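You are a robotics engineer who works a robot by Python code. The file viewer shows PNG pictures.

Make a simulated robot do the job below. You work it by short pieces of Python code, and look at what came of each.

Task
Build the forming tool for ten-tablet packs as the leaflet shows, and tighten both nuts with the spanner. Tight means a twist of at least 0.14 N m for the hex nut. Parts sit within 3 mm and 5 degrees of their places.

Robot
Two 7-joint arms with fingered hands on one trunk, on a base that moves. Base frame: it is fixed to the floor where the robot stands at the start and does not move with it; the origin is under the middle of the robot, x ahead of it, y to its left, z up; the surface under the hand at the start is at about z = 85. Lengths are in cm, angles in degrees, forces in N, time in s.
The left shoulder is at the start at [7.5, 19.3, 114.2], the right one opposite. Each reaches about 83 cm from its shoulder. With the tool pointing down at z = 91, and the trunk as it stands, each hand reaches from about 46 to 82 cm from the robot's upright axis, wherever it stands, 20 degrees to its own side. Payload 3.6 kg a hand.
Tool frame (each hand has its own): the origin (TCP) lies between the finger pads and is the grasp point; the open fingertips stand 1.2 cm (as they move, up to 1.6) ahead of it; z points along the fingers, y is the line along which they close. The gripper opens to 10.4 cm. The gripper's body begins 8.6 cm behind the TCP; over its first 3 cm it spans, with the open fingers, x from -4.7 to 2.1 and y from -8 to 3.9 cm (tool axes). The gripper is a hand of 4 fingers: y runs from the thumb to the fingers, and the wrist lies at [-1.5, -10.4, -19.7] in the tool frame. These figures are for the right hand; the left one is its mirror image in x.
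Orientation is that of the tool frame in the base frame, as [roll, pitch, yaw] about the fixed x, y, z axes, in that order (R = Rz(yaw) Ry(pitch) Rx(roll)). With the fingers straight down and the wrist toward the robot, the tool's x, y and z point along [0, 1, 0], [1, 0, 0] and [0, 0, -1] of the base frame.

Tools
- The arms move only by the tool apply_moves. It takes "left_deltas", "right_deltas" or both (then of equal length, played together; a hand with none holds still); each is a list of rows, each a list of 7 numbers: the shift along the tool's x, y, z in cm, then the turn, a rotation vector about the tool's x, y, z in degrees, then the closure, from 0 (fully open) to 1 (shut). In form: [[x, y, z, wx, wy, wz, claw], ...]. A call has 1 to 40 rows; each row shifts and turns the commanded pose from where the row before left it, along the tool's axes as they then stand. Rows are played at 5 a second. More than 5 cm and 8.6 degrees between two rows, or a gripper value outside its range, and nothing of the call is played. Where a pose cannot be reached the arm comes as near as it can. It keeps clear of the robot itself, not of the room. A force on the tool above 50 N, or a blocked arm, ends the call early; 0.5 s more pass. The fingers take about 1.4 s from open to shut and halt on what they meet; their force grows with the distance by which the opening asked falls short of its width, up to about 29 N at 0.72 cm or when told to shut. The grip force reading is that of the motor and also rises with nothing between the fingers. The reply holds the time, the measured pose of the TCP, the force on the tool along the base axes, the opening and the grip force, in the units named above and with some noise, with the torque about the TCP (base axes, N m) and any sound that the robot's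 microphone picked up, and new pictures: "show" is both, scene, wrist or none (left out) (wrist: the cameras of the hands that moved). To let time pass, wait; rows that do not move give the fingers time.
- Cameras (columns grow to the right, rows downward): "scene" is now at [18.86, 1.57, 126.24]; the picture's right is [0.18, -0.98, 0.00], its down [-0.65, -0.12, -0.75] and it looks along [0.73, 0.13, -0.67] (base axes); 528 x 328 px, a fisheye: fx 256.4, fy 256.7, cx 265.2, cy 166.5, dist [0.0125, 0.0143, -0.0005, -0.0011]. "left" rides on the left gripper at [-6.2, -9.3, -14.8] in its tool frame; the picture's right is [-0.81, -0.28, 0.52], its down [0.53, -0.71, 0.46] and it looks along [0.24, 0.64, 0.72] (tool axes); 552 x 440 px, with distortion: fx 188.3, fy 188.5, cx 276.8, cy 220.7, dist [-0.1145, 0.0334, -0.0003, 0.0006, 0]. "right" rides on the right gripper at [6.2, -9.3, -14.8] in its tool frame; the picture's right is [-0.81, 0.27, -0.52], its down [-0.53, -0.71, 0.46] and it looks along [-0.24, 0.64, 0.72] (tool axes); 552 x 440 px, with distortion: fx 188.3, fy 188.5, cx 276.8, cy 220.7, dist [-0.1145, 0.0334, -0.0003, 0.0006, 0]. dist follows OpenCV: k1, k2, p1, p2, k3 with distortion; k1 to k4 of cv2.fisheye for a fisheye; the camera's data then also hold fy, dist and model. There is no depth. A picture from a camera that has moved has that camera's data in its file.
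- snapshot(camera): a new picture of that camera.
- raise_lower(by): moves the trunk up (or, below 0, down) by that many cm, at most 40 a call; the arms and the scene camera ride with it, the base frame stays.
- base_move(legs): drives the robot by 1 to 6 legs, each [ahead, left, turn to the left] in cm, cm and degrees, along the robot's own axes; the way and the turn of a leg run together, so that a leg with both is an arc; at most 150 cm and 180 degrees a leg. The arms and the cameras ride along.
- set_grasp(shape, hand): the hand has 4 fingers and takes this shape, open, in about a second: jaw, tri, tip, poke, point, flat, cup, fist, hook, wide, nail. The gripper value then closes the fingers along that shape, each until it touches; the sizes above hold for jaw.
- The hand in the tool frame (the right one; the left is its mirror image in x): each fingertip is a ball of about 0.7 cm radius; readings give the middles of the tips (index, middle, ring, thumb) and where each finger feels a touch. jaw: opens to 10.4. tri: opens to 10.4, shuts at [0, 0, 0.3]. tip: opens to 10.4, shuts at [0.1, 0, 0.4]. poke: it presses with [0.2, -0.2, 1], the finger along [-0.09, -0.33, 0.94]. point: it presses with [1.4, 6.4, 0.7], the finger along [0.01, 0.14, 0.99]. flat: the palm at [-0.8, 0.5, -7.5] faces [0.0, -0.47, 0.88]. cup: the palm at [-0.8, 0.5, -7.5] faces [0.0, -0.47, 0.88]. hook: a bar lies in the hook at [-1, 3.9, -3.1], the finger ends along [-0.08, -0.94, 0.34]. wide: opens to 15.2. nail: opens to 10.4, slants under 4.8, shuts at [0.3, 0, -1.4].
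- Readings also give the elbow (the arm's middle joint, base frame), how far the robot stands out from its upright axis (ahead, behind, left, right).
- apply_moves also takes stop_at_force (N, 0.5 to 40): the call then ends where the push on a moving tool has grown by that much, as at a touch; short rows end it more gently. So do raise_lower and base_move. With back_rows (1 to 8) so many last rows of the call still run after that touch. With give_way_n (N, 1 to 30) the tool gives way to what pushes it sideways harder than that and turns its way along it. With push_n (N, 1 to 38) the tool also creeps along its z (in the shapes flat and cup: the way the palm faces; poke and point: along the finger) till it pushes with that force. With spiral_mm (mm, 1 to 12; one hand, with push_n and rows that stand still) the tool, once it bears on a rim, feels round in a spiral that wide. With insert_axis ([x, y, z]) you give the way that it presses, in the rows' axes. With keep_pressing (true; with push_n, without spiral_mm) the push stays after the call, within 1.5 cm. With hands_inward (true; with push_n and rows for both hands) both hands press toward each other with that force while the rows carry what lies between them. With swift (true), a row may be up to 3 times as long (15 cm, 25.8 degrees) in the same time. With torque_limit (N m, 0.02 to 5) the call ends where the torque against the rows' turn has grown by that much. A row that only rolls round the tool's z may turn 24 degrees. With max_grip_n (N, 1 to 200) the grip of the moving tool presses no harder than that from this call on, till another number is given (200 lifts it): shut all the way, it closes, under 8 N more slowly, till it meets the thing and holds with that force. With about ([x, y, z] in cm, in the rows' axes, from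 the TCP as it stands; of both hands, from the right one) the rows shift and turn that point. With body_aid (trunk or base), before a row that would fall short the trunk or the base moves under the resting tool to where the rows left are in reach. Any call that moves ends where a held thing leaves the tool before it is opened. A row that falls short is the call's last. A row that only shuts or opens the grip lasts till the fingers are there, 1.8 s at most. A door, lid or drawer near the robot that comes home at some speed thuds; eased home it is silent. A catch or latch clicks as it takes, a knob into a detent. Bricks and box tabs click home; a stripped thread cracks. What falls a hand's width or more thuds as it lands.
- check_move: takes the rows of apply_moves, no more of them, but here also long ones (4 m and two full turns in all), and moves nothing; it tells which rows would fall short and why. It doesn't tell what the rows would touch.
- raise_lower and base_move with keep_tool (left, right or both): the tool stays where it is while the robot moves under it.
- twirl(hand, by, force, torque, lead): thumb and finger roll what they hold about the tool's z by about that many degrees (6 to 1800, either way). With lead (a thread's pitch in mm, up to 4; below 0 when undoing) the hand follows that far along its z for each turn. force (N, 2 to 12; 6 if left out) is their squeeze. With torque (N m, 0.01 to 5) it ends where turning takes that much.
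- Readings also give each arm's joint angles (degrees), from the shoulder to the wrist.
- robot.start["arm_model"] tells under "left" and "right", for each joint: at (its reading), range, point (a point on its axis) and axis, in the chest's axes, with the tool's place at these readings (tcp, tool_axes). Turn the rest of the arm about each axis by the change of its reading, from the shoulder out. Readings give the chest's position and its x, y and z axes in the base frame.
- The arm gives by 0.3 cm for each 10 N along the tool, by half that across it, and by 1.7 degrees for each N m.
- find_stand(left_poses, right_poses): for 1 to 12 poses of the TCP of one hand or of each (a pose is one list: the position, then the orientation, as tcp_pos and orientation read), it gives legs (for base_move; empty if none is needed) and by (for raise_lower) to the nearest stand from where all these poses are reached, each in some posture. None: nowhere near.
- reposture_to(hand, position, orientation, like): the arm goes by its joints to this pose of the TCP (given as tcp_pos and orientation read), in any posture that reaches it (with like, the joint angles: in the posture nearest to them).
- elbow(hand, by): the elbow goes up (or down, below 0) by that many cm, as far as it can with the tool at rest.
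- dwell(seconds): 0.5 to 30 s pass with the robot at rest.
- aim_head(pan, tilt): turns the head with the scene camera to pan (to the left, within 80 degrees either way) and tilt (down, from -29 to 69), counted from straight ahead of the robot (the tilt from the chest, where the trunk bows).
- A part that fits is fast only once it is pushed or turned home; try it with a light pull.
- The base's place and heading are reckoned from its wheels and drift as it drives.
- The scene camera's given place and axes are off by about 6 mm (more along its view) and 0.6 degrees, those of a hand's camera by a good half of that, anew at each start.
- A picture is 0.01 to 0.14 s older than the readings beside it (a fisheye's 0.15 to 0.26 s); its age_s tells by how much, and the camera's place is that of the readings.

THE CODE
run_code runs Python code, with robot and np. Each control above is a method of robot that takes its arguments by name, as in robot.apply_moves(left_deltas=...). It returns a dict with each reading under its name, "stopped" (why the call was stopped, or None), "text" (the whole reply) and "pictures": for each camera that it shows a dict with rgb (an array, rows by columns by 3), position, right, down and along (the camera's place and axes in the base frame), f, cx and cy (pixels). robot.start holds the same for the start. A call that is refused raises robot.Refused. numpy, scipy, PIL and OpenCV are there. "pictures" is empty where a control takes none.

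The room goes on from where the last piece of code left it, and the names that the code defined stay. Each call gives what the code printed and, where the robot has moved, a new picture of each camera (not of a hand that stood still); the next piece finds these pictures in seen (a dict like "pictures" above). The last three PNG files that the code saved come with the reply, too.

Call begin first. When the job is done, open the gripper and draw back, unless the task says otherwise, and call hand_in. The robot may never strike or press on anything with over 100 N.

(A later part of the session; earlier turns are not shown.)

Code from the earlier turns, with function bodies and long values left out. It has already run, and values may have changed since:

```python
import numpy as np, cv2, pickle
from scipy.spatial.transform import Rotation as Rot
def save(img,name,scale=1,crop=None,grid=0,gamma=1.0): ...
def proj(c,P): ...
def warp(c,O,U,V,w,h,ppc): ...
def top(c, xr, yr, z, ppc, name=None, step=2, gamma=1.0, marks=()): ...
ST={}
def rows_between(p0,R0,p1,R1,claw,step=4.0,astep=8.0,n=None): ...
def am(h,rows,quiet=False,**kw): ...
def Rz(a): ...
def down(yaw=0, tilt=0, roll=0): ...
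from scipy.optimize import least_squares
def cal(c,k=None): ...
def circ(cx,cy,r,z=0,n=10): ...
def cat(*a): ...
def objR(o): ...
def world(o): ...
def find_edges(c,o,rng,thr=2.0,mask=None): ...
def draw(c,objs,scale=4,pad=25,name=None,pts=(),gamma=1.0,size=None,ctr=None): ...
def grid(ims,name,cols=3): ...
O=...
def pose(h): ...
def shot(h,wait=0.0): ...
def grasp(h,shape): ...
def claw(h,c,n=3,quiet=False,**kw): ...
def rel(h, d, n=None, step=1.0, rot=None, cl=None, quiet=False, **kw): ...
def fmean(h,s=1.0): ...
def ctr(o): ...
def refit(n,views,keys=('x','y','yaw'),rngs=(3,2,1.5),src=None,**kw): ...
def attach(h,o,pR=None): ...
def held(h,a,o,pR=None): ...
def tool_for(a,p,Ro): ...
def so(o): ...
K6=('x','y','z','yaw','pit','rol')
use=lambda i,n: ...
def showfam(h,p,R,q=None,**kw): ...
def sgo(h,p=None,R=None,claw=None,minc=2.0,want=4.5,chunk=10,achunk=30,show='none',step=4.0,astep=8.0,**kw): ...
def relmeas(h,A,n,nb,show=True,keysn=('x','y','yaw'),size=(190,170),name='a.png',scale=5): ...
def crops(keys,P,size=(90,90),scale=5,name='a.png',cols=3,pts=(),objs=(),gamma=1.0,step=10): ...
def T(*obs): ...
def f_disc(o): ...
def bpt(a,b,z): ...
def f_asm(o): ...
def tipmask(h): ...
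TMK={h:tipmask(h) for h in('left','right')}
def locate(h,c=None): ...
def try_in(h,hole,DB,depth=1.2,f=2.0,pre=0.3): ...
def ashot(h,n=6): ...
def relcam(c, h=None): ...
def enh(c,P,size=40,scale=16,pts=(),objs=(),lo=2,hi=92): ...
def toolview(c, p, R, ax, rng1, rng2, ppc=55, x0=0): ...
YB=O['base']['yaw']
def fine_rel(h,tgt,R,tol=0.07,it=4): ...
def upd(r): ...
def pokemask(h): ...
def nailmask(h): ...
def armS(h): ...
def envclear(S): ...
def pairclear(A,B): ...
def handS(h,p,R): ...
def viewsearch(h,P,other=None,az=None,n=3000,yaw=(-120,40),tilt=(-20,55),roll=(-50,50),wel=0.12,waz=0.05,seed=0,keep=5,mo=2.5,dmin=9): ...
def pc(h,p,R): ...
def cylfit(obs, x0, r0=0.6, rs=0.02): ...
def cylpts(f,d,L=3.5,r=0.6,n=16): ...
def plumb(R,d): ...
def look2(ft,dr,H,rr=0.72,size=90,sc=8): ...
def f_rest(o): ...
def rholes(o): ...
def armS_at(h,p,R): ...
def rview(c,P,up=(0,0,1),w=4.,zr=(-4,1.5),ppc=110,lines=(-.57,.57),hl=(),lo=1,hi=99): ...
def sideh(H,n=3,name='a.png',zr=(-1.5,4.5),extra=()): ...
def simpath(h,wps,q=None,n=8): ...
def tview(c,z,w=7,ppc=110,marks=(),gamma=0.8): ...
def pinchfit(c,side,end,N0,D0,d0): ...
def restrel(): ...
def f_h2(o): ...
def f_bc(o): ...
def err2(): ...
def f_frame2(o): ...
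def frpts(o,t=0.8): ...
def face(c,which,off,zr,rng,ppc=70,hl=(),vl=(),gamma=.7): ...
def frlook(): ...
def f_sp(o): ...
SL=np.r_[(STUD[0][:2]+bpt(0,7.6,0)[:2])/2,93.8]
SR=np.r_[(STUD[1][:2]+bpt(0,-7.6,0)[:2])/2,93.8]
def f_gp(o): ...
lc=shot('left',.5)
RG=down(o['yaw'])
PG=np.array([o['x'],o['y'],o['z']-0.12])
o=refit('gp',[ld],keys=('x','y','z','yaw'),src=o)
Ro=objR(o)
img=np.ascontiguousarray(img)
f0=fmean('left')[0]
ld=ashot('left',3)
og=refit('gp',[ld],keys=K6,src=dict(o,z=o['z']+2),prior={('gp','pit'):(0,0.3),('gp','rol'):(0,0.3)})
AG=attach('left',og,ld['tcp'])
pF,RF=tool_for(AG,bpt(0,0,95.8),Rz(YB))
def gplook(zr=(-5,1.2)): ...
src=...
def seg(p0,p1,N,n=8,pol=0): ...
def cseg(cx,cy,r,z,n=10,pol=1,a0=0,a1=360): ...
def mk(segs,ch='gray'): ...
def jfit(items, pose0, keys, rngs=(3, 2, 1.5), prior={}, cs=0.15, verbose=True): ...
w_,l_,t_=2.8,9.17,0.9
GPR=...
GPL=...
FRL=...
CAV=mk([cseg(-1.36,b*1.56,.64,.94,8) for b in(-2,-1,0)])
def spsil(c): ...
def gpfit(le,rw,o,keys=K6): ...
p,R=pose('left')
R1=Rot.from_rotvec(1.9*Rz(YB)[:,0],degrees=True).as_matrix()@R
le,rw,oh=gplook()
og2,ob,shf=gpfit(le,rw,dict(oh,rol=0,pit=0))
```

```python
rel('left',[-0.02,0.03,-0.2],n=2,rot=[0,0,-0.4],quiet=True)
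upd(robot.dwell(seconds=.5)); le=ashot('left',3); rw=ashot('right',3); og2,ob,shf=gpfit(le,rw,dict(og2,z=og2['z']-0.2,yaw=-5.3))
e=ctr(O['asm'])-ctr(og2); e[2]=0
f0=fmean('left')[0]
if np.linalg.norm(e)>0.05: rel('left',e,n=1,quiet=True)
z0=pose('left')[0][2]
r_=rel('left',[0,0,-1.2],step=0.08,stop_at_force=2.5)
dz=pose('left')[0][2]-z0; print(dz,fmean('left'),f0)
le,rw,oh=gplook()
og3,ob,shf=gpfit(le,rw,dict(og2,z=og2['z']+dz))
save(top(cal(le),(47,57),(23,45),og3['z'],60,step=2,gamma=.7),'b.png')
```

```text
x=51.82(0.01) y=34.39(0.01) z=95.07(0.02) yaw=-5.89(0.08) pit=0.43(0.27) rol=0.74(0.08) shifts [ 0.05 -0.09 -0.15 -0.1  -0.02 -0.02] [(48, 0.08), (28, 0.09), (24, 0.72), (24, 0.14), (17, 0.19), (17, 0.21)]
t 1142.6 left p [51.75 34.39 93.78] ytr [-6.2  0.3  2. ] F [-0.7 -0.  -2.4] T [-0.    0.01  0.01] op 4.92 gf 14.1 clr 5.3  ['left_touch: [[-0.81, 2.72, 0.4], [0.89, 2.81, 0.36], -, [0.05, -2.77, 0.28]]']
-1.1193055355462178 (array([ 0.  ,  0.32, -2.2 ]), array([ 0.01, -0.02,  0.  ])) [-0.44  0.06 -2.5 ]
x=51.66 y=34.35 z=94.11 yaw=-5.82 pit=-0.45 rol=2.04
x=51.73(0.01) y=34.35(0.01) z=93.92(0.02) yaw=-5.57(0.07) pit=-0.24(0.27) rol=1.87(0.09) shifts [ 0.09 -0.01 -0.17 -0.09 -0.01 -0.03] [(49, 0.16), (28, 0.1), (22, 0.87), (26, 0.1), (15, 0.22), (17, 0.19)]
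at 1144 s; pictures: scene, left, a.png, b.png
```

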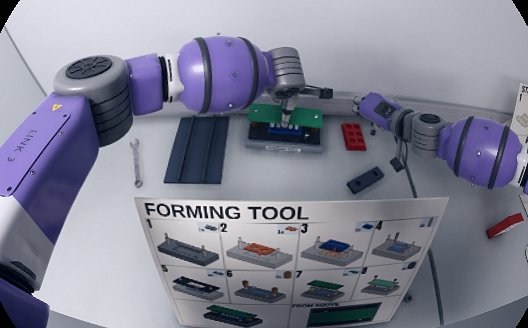

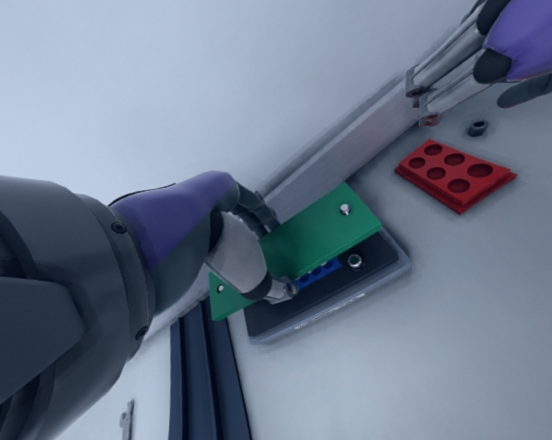

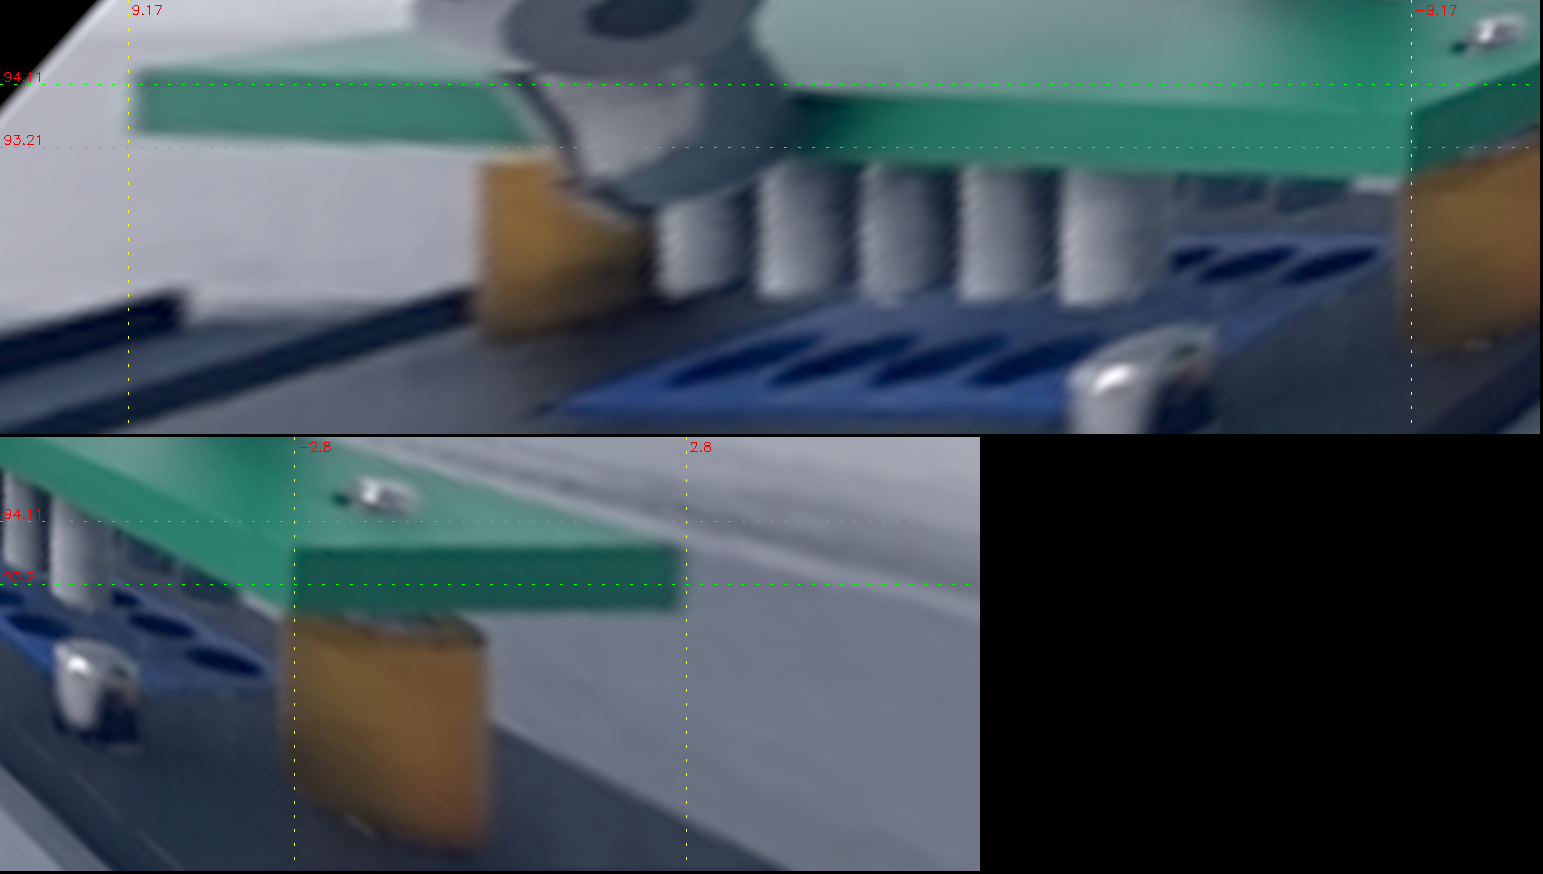

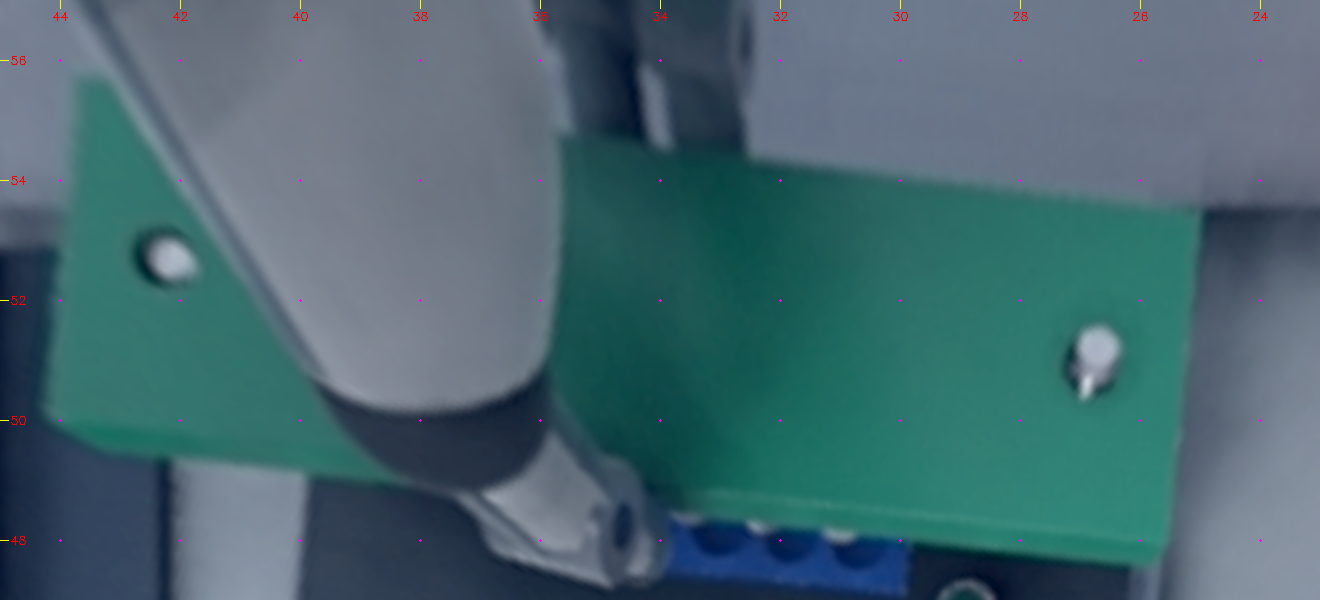

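```python
r_=rel('left',[0,0,-0.6],n=6,rot=-1.7*Rz(YB)[:,0],stop_at_force=4)
r_=rel('left',[0,0,-0.7],step=0.08,stop_at_force=3.5)
print(fmean('left'))
claw('left',0.28,n=4)
r_=rel('left',[0,0,6],step=1,stop_at_force=4)
upd(robot.dwell(seconds=.5)); le=ashot('left',3); rw=ashot('right',3)
og4,ob,shf=gpfit(le,rw,dict(O['asm'],z=92.85,pit=0,rol=0))
zt=92.85; a=face(rw,'front',2.8,(87.5,95),(-11,11),ppc=70,hl=(zt,zt-.9),vl=(-9.17,9.17)); b=face(rw,'right',9.17,(87.5,95),(-7,7),ppc=70,hl=(zt,zt-.9),vl=(-2.8,2.8))
grid([a,b],'a.png',1)
```

```text
t 1145.5 left p [51.72 34.4  93.15] ytr [-5.9 -0.1  0.4] F [-0.2 -0.5 -2.2] T [-0.03 -0.02  0.02] op 4.92 gf 13.0 clr 5.1  ['left_touch: [[-0.79, 2.75, 0.37], [0.95, 2.77, 0.37], -, [0.0, -2.79, 0.29]]']
t 1147.7 left p [51.7  34.43 92.81] ytr [-5.9 -0.2  0.4] F [-0.1 -1.2 -2.1] T [ 0.01 -0.01  0.  ] op 4.93 gf 14.3 clr 4.9 STOP: stopped in row 8 (left hand): the force on the tool changed by as much as was asked; the commanded pose now lies on the row's line, as far along as the tool got ['left_touch: [[-0.82, 2.82, 0.43], [0.88, 2.81, 0.41], -, [-0.04, -2.78, 0.29]]', "stopped in row 8 (left hand): the force on the tool changed by as much as was asked; the commanded pose now lies on the row's line, as far along as the tool got"]
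(array([ 0.09, -0.28, -2.  ]), array([-0.05, -0.03,  0.06]))
left claw 0.28 op 7.71 gf 0.0 tips [[-0.94, 4.34, 0.37], [0.81, 4.56, 0.43], [2.5, -0.67, -5.64], [-0.03, -4.49, 0.32]] F [-0.6  0.1 -0.1] ['left_mean force: [0.18, -0.03, -0.33]', 'right_mean force: [0.0, -0.01, 0.08]']
t 1153.2 left p [51.79 34.43 98.77] ytr [-6.1 -0.1  0.5] F [0.1 0.  1.1] T [-0.01 -0.03 -0.03] op 7.71 gf 0.1 clr 7.2  []
x=51.72(0.02) y=34.30(0.02) z=93.03(0.03) yaw=-5.40(0.08) pit=-0.15(0.33) rol=0.24(0.10) shifts [-0.04 -0.04 -0.13 -0.09 -0.02 -0.02] [(43, 0.1), (27, 0.19), (3, 0.6), (26, 0.08), (15, 0.15), (17, 0.19)]
at 1154 s; pictures: scene, left, a.png
```

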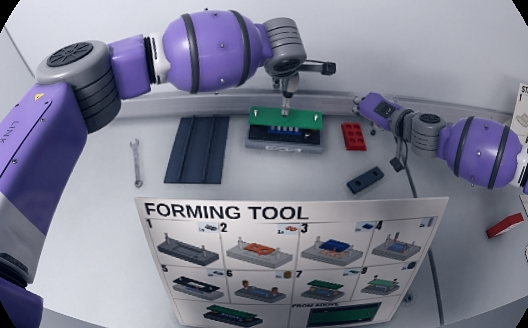

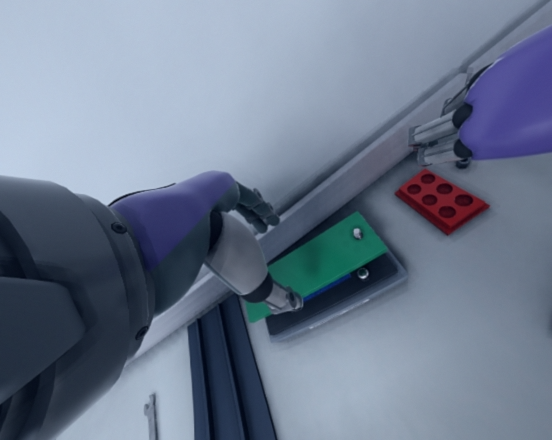

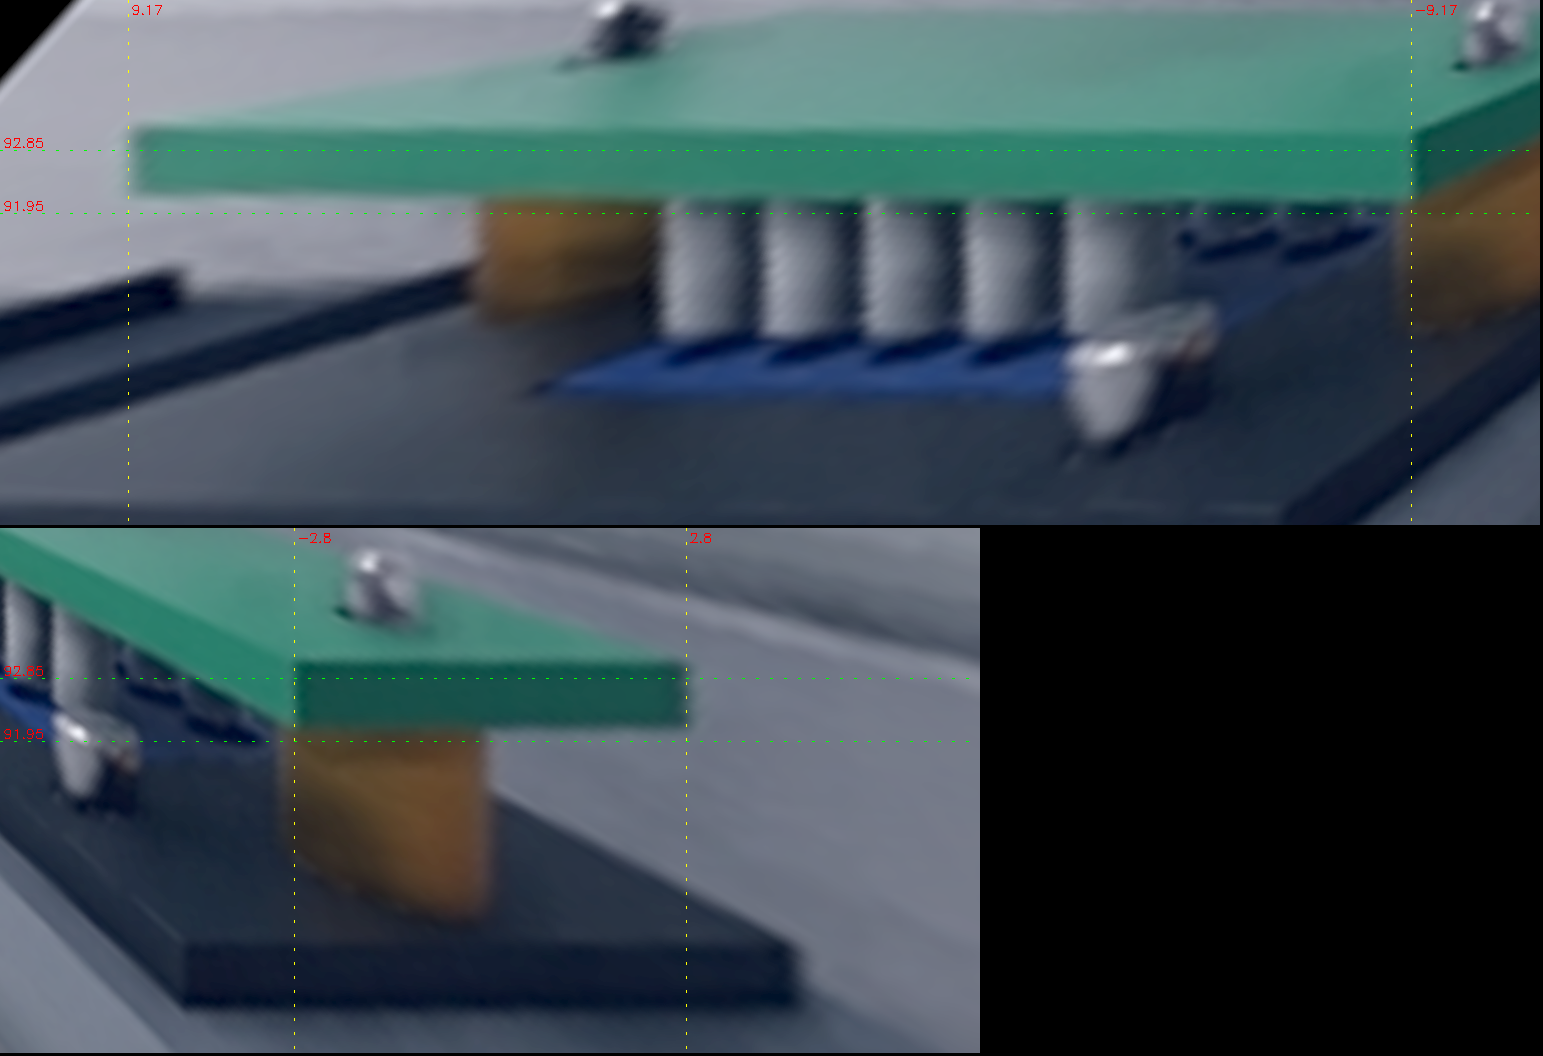

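```python
sgo('left',[49,55,103],down(-25))
rs=ashot('right',4)
sgo('right',[52,10,97],down(35,8,-22))
sgo('right',[54,3,93],down(15))
grasp('right','nail'); claw('right',0.78,n=4)
ra=ashot('right',3)
sgo('right',[55.0,5.5,88.5],down(15),step=1.5,stop_at_force=3); upd(robot.dwell(seconds=.5)); rb=ashot('right',4)
P=np.array([53.5,7.6,85.5])
crops([rs,ra,rb],P,size=(36,36),scale=17,cols=3,gamma=.6,step=5)
grid([top(cal(c),(51.5,55.5),(5.6,9.6),86.0,150,step=1,gamma=.6) for c in (ra,rb)]+[rview(rs,[53.5,7.6,85],w=4,zr=(-1.5,2.5),ppc=150,lines=(-.75,.75),hl=(0,1))],'b.png',3)
```

```text
left at [ 48.77  55.16 103.05] [-25.4  -0.2  -0.1] q [107.  49. -97.  96.  73. -49.  28.] clear 16.1 op 7.71 F [-0.9  0.7  0.1]
right at [52.15 10.   97.1 ] [ 35.    7.9 -22. ] q [ 115.   57. -124.   95.   40.  -24.   37.] clear 11.2 op 3.44 F [-0.1 -1.1  0.6]
right at [53.93  2.98 92.86] [14.9  0.  -0.1] q [ 105.   52. -116.   65.  106.  -28.   -7.] clear 12.3 op 3.44 F [ 0.4  0.  -0.2]
right claw 0.78 op 2.36 gf 0.1 tips [[0.25, 1.88, -1.37], [-0.91, -0.38, -4.75], [-2.52, -0.74, -5.55], [0.22, -1.97, -1.48]] F [-1.1  0.1 -0.4] ['left_mean force: [0.0, 0.04, -0.07]', 'right_mean force: [0.03, 0.09, 0.08]']
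right at [55.16  5.63 88.41] [15.1  0.2  0.3] q [  98.   46. -114.   59.  106.  -24.   -7.] clear 9.4 op 2.36 F [-0.1 -0.8  0. ]
picture right = [-0.28 -0.96  0.  ] elev 34 dist 24.5
at 1165 s; pictures: scene, right, left, a.png, b.png
```

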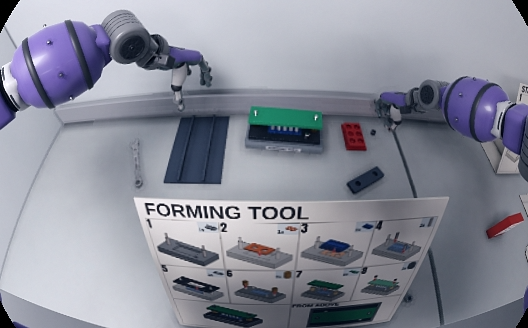

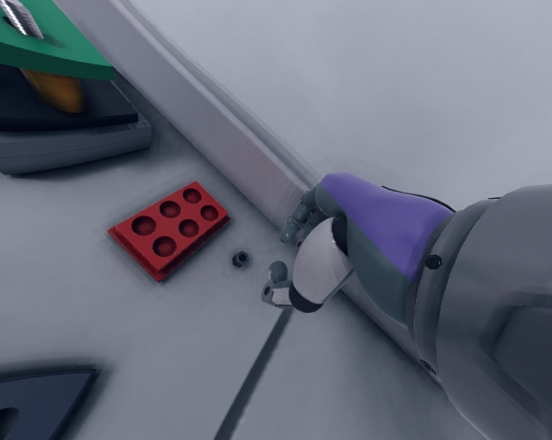

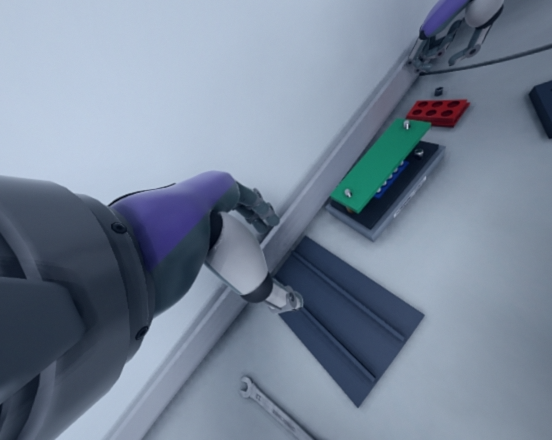

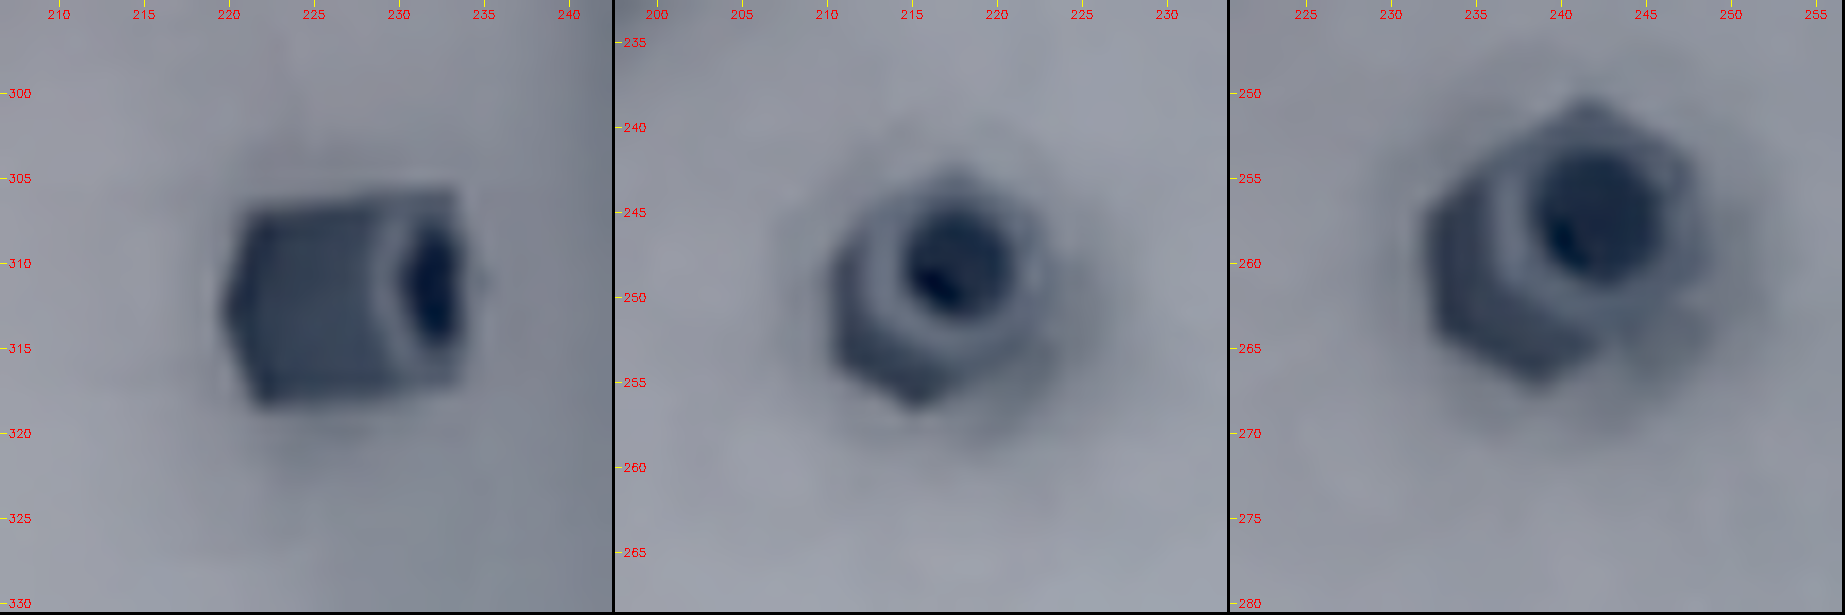

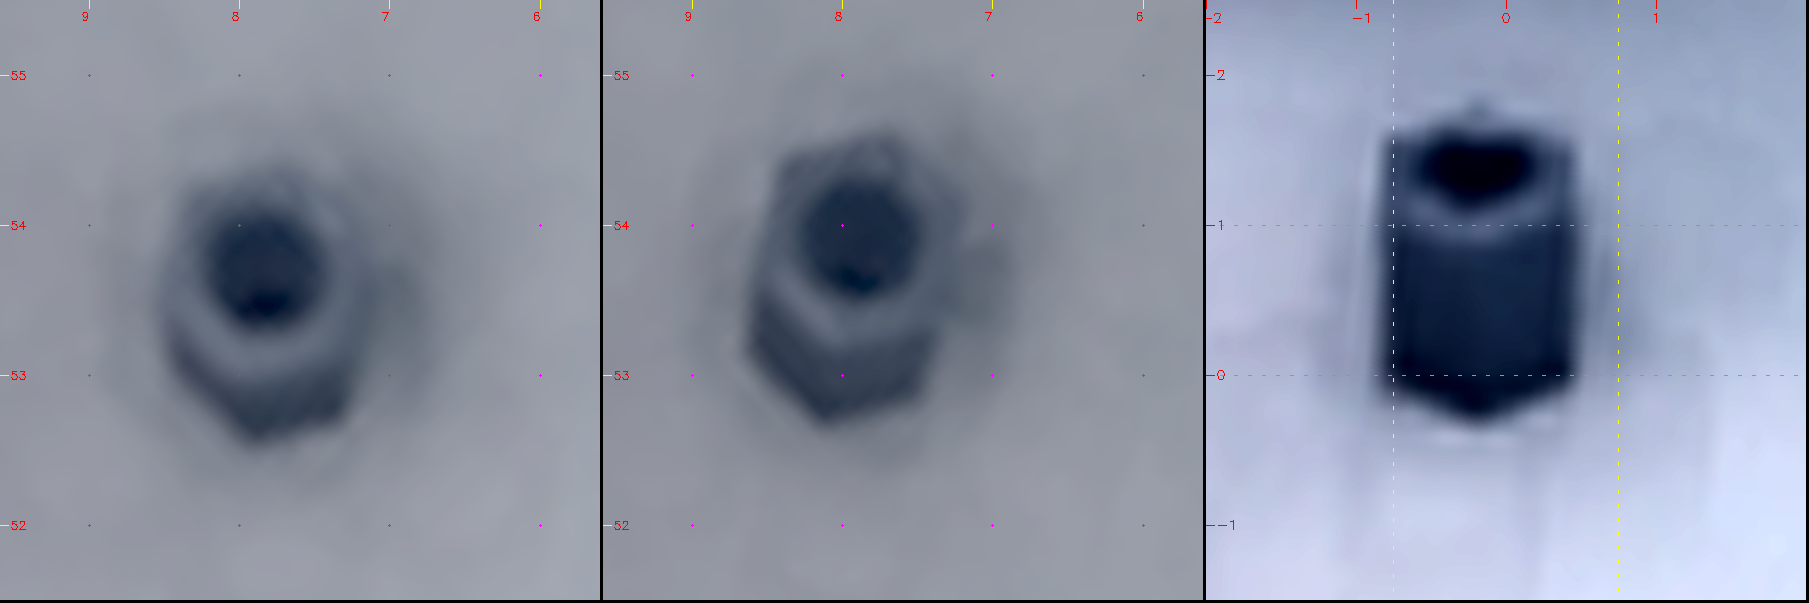

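```python
def hexsegs(z,af=1.3,pol=0,n=3):
    out=[]
    for k in range(6):
        a=np.radians(60*k); N=np.array([np.cos(a),np.sin(a),0]); t=np.array([-N[1],N[0],0]); c=N*af/2+[0,0,z]; out.append(seg(c-0.25*t,c+0.25*t,N,n,pol))
    return out
def hexpts(o,h=1.25,af=1.3):
    a=np.radians(o['yaw']+30+60*np.arange(6)); c=np.c_[np.cos(a),np.sin(a),0*a]*af/2/np.cos(np.pi/6); return np.vstack([ctr(o)+c,ctr(o)+c-[0,0,h]])
O['nut']=dict(fn=lambda o:cat((circ(0,0,0.41,n=14),1)),x=53.79,y=7.89,z=86.25,yaw=17)
o=refit('nut',[rb],keys=('x','y'))
RG=down(17); PG=np.array([o['x'],o['y'],0])-RG[:,0]*0.24
sgo('right',[53.6,6.5,88.4],RG,step=1)
sgo('right',PG+[0,0,86.3],RG,step=0.8,stop_at_force=3)
r0=ashot('right',3); o=refit('nut',[r0],keys=('x','y'),src=o); p,R=pose('right')
e=ctr(o)-(p+R@[0.24,0,0]); e[2]=0; print('err',e)
r_=rel('right',e+[0,0,-0.6],step=0.3,stop_at_force=3,quiet=True)
r_=rel('right',[0,0,-1.6],step=0.15,stop_at_force=2.5)
r1=ashot('right',3); o=refit('nut',[r1],keys=('x','y'),src=o); p,R=pose('right'); print('in tool',R.T@(ctr(o)-p))
grid([tview(r1,(R.T@(ctr(o)-p))[2],w=5,ppc=140),draw(r1,[o],scale=14,pts=hexpts(o),size=(50,50),gamma=.7)],'a.png',2)
```

```text
n 14 med|res| 0.07 nut x=53.77(0.01) y=7.91(0.01)
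right at [53.46  6.43 88.45] [17.  -0.2  0.1] q [ 100.   49. -116.   65.  102.  -22.   -3.] clear 10.5 op 2.36 F [-0.5 -0.2 -0.3]
right at [53.88  7.8  86.28] [17.1  0.2  0.2] q [  97.   46. -116.   62.  101.  -20.   -2.] clear 9.0 op 2.36 F [0.2 0.3 0.2]
n 14 med|res| 0.24 nut x=53.74(0.02) y=8.03(0.02)
err [-0.07 -0.    0.  ]
t 1171.4 right p [53.76  7.78 84.37] ytr [17.   0.3  0.1] F [ 0.4 -0.1  1.5] T [ 0.02 -0.05  0.02] op 2.28 gf 0.1 clr 7.8 STOP: stopped in row 11 (right hand): the force on the tool changed by as much as was asked; the commanded pose now lies on the row's line, as far along as the tool got ['right_touch: [[0.56, 1.48, -0.71], -, -, -]', "stopped in row 11 (right hand): the force on the tool changed by as much as was asked; the commanded pose now lies on the row's line, as far along as the tool got"]
n 7 med|res| 0.17 nut x=53.66(0.02) y=7.80(0.02)
in tool [ 0.05 -0.08 -1.88]
at 1171 s; pictures: scene, right, a.png
```

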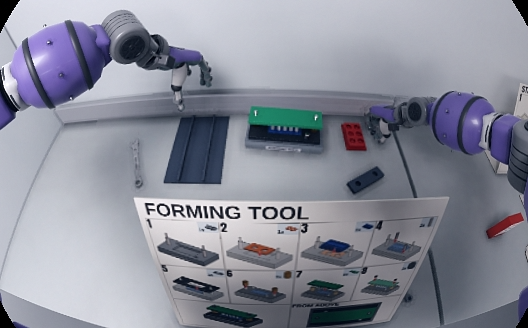

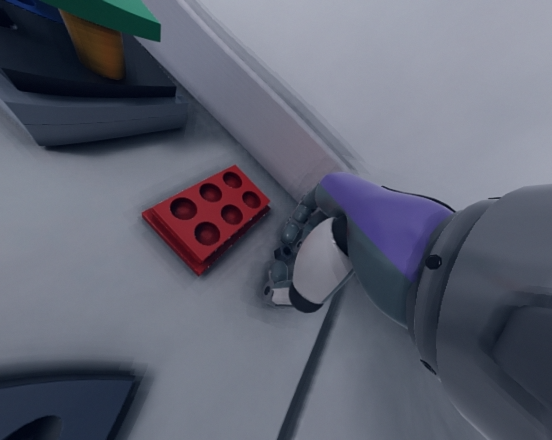

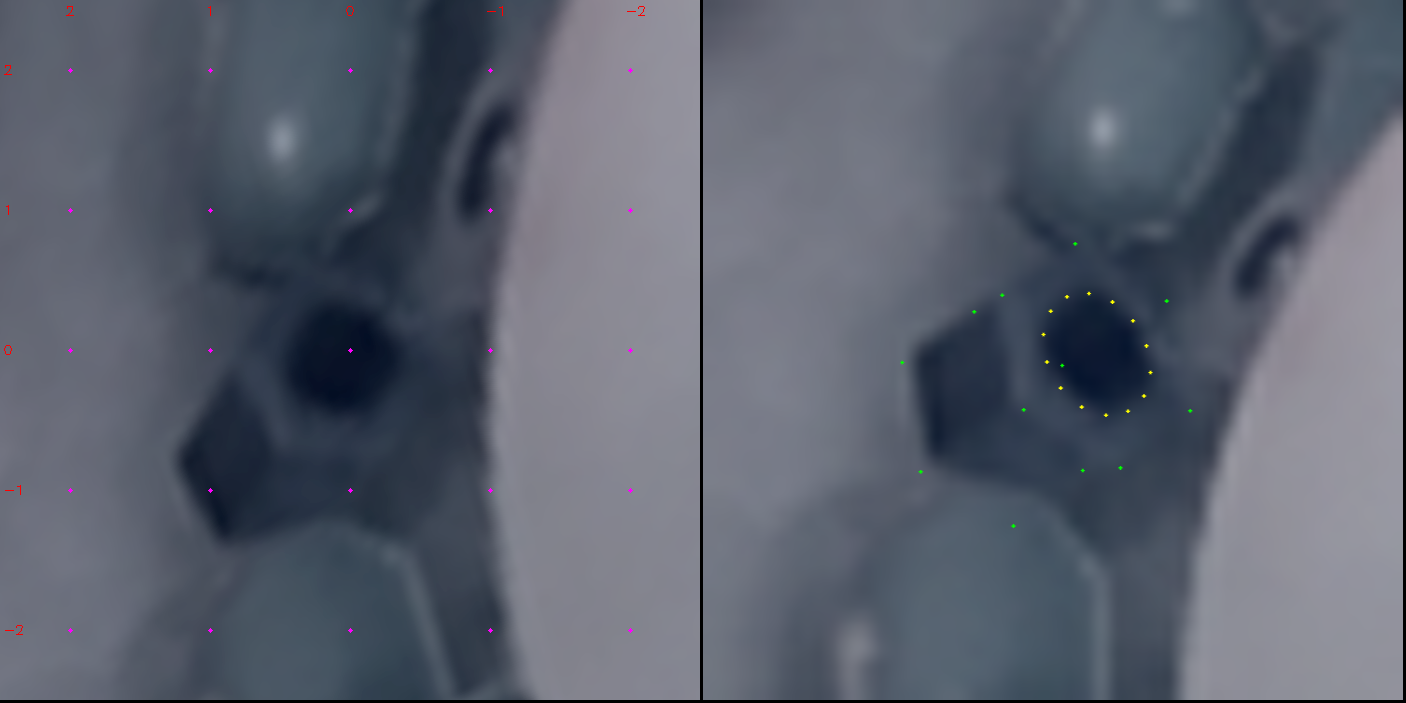

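```python
p,R=pose('right')
rel('right',np.array([0,0,0.2])+R@[-0.2,-0.06,0],n=2,quiet=True)
r_=am('right',[[0,0,0,0,0,0,0.78]]*4,push_n=2,quiet=True)
r1=ashot('right',3); p,R=pose('right'); o=refit('nut',[r1],keys=('x','y'),src=dict(o,z=p[2]+1.88)); t=R.T@(ctr(o)-p); print('in tool',t)
if abs(t[0]-0.26)<0.1:
    r_=am('right',[[0,0,0,0,0,0,1.0]]*7,push_n=2,max_grip_n=6); print(ST['right_fingertips'])
    r_=rel('right',[0,0,2.4],step=0.6)
r2=shot('right',.5); print(ST['right_fingertips'])
grid([tview(c,-1.88,w=5,ppc=140,gamma=.6) for c in (r1,r2)],'a.png',2)
```

```text
n 13 med|res| 0.34 nut x=53.69(0.02) y=7.79(0.02)
in tool [ 0.38  0.07 -1.88]
[[0.2, 1.86, -1.35], [-0.91, -0.38, -4.75], [-2.52, -0.74, -5.55], [0.22, -1.97, -1.48]]
at 1174 s; pictures: scene, a.png
```

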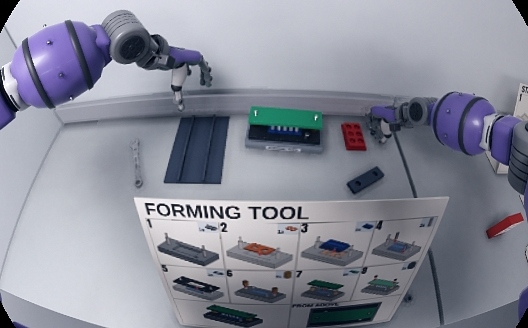

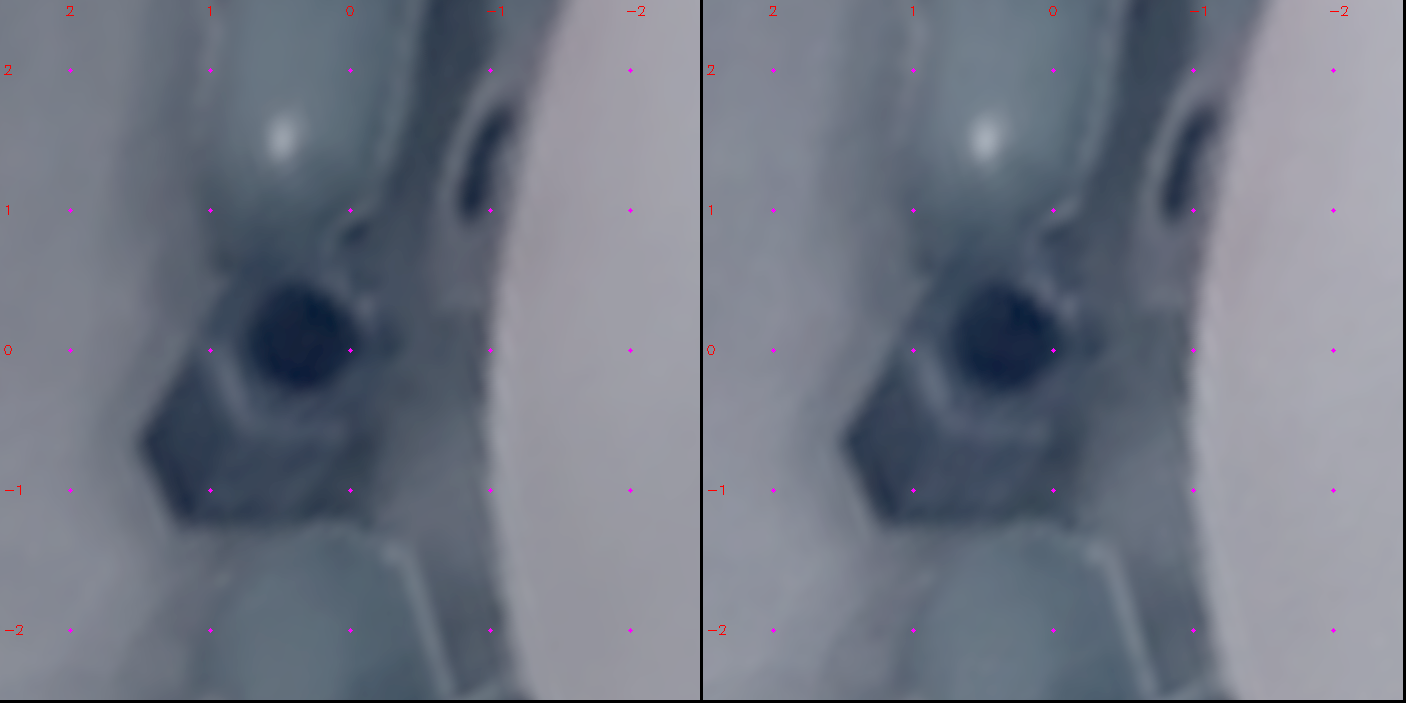

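```python
r_=am('right',[[0.04,0,0,0,0,0,0.78]]+[[0,0,0,0,0,0,1.0]]*7,push_n=2,max_grip_n=6); print(ST['right_fingertips'])
r1=shot('right')
r_=rel('right',[0,0,2.4],step=0.6)
r2=shot('right',.5); print(ST['right_fingertips'],ST['right_opening'],ST['right_grip_force'])
grid([tview(c,-1.88,w=5,ppc=140,gamma=.6) for c in (r1,r2)],'a.png',2)
```

```text
t 1176.7 right p [53.75  7.6  84.42] ytr [17.   0.1  0.1] F [0.6 0.6 3.8] T [-0.01 -0.03 -0.03] op 0.86 gf 6.1 clr 7.9  ['left_mean force: [-0.16, 0.08, -0.14]', 'right_mean force: [-0.32, 0.4, 2.3]', 'right_touch: [[0.3, 0.82, -1.08], -, -, [0.18, -0.8, -1.35]]']
[[0.29, 1.05, -1.44], [-0.95, -0.14, -5.93], [-2.55, -0.44, -6.63], [0.29, -1.31, -1.53]]
t 1178.1 right p [53.79  7.63 86.71] ytr [16.9  0.2  0.1] F [-0.6 -0.1 -0.1] T [-0.01  0.01  0.03] op 0.84 gf 6.2 clr 9.3  ['right_touch: [[0.25, 0.53, -1.11], -, -, [0.19, -0.82, -1.28]]']
[[0.26, 1.1, -1.44], [-0.95, -0.14, -5.93], [-2.55, -0.44, -6.63], [0.29, -1.31, -1.53]] 0.84 6.0
at 1179 s; pictures: scene, right, a.png
```

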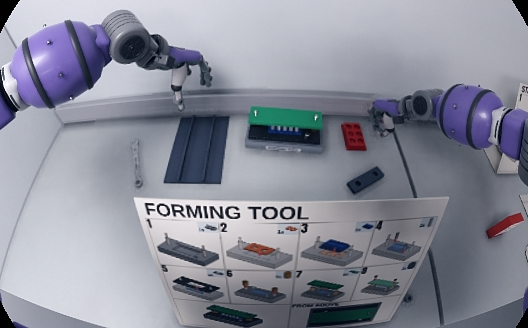

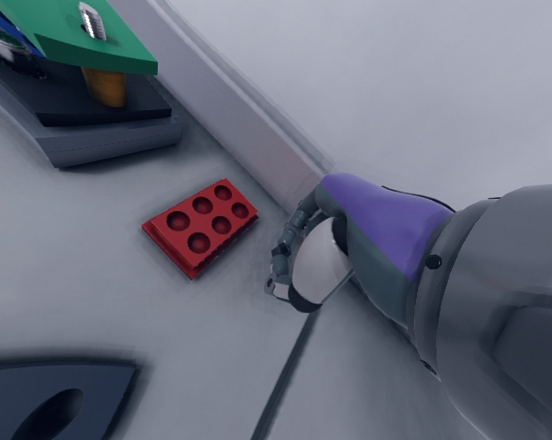

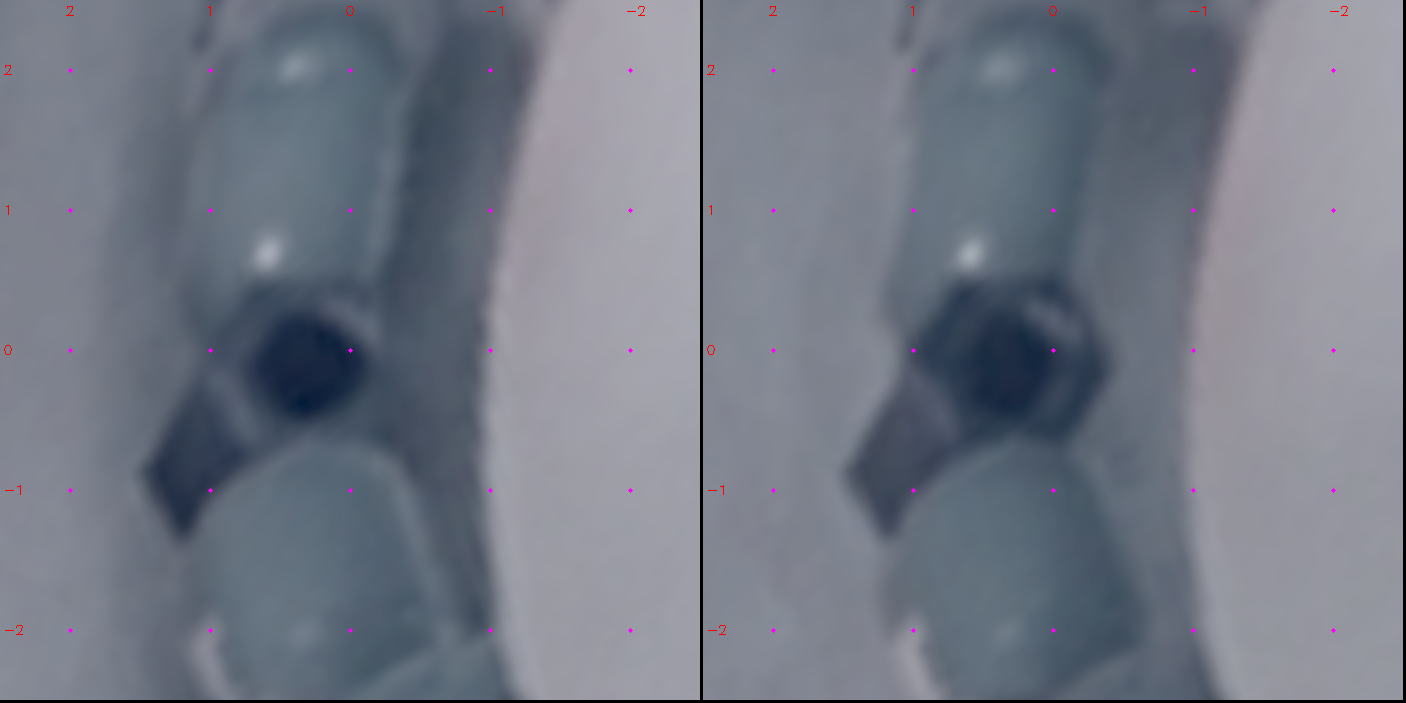

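```python
NT=np.array([0.32,-0.12,-0.66])
SL[2]=SR[2]=93.95
save(rview(ashot('right',6),SR,w=3,zr=(-2,1),ppc=300,lines=(-.4,.4),hl=(0,-0.9)),'a.png')
sgo('right',[52,9,97],down(20),step=2)
for S_ in (SR,SL):
    simpath('right',[(S_+[0,0,1],down(y)) for y in (50,90,50,0,-40)])
S=np.vstack([armS_at('right',SR+[0,0,-0.5],down(y)) for y in (90,45,0,-40)])
ZMIN=94.0
vs=viewsearch('left',SR,other=S,n=25000,keep=6,wel=0.25,yaw=(-100,-10),roll=(0,55),tilt=(0,45),mo=2.5)
ZMIN=89.5
```

```text
picture right = [ 0.89 -0.45  0.  ] elev 23 dist 19.2
right at [52.11  8.9  97.27] [20.   0.4  0. ] q [ 112.   55. -116.   81.   92.  -32.    7.] clear 14.1 op 0.84 F [ 0.9  0.3 -1.1]
   [51.1 26.7 95. ] [50. -0.  0.] q [ 105.   38. -109.   78.  103.  -34.  -17.] clr 9.2 err 0.00 min|q6| 31 el [ 23.   2. 125.]
   [51.1 26.7 95. ] [90. -0.  0.] q [ 96.  26. -92.  47. 125. -67. -79.] clr 4.7 err 0.00 min|q6| 37 el [ 25.   8. 121.]
   [51.1 26.7 95. ] [50. -0.  0.] q [ 105.   38. -110.   78.  104.  -33.  -17.] clr 5.2 err 0.00 min|q6| 33 el [ 23.   3. 125.]
   [51.1 26.7 95. ] [ 0. -0.  0.] q [ 112.   33. -119.   92.   52.  -50.   82.] clr 10.0 err 0.01 min|q6| 27 el [ 24.   5. 127.]
   [51.1 26.7 95. ] [-40.  -0.   0.] q [ 109.   22. -115.   83.   57.  -77.  113.] clr 8.4 err 0.00 min|q6| 54 el [ 27.  11. 126.]
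   [52.5 41.9 95. ] [50. -0.  0.] q [ 104.   16. -110.   66.   96.  -33.    1.] clr 6.9 err 0.01 min|q6| 30 el [ 27.  14. 124.]
   [52.5 41.9 95. ] [90. -0.  0.] q [ 95.   1. -88.  25. 120. -67. -76.] clr 3.9 err 0.01 min|q6| 36 el [ 27.  22. 120.]
   [52.5 41.9 95. ] [50. -0.  0.] q [ 105.   16. -111.   66.   97.  -33.    1.] clr 3.9 err 0.00 min|q6| 33 el [ 27.  14. 124.]
   [52.5 41.9 95. ] [ 0. -0.  0.] q [ 112.    6. -122.   74.   62.  -51.   88.] clr 8.1 err 0.01 min|q6| 30 el [ 28.  19. 128.]
   [52.5 41.9 95. ] [-40.  -0.   0.] q [ 108.   -7. -120.   54.   71.  -76.  111.] clr 7.9 err 0.00 min|q6| 55 el [ 27.  26. 125.]
ik [ 96.  25. -96.  45. 129. -65. -82.] 0.0 4.4
ik [ 105.   38. -113.   79.   97.  -29.   -5.] 0.03 9.1
ik [ 111.   32. -121.   91.   50.  -48.   84.] 0.0 9.5
ik [ 109.   20. -118.   82.   58.  -75.  115.] 0.0 8.3
sc 26.7 p [58.8 42.3 98.5] o [-71.  45.  38.] L 24.7 el 8 az -67 clr 5.8 pair 4.0 [ 61.  28. -56.  72. -16.   9.  39.]
sc 27.1 p [56.7 41.3 97.3] o [-42.  37.  17.] L 22.2 el 20 az -54 clr 5.4 pair 2.7 [ 74.  32. -79.  86. -13. -25.  66.]
sc 27.3 p [57.7 42.3 97.8] o [-59.  42.  28.] L 24.3 el 12 az -62 clr 5.9 pair 3.8 [ 65.  31. -63.  79. -15.  -3.  50.]
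sc 27.3 p [59.4 41.6 98.5] o [-84.  33.  50.] L 25.3 el 8 az -71 clr 7.5 pair 3.2 [ 72.  30. -72.  70.  -2.  10.  23.]
sc 27.3 p [ 59.7  41.9 100.1] o [-76.  37.  46.] L 24.2 el 12 az -69 clr 6.8 pair 3.1 [ 69.  30. -65.  75. -14.   2.  36.]
sc 27.8 p [59.  38.6 97.5] o [-88.  31.  39.] L 24.8 el 12 az -74 clr 8.1 pair 2.7 [ 100.   21. -122.   59.   53.   29.    7.]
at 1181 s; pictures: scene, right, a.png
```

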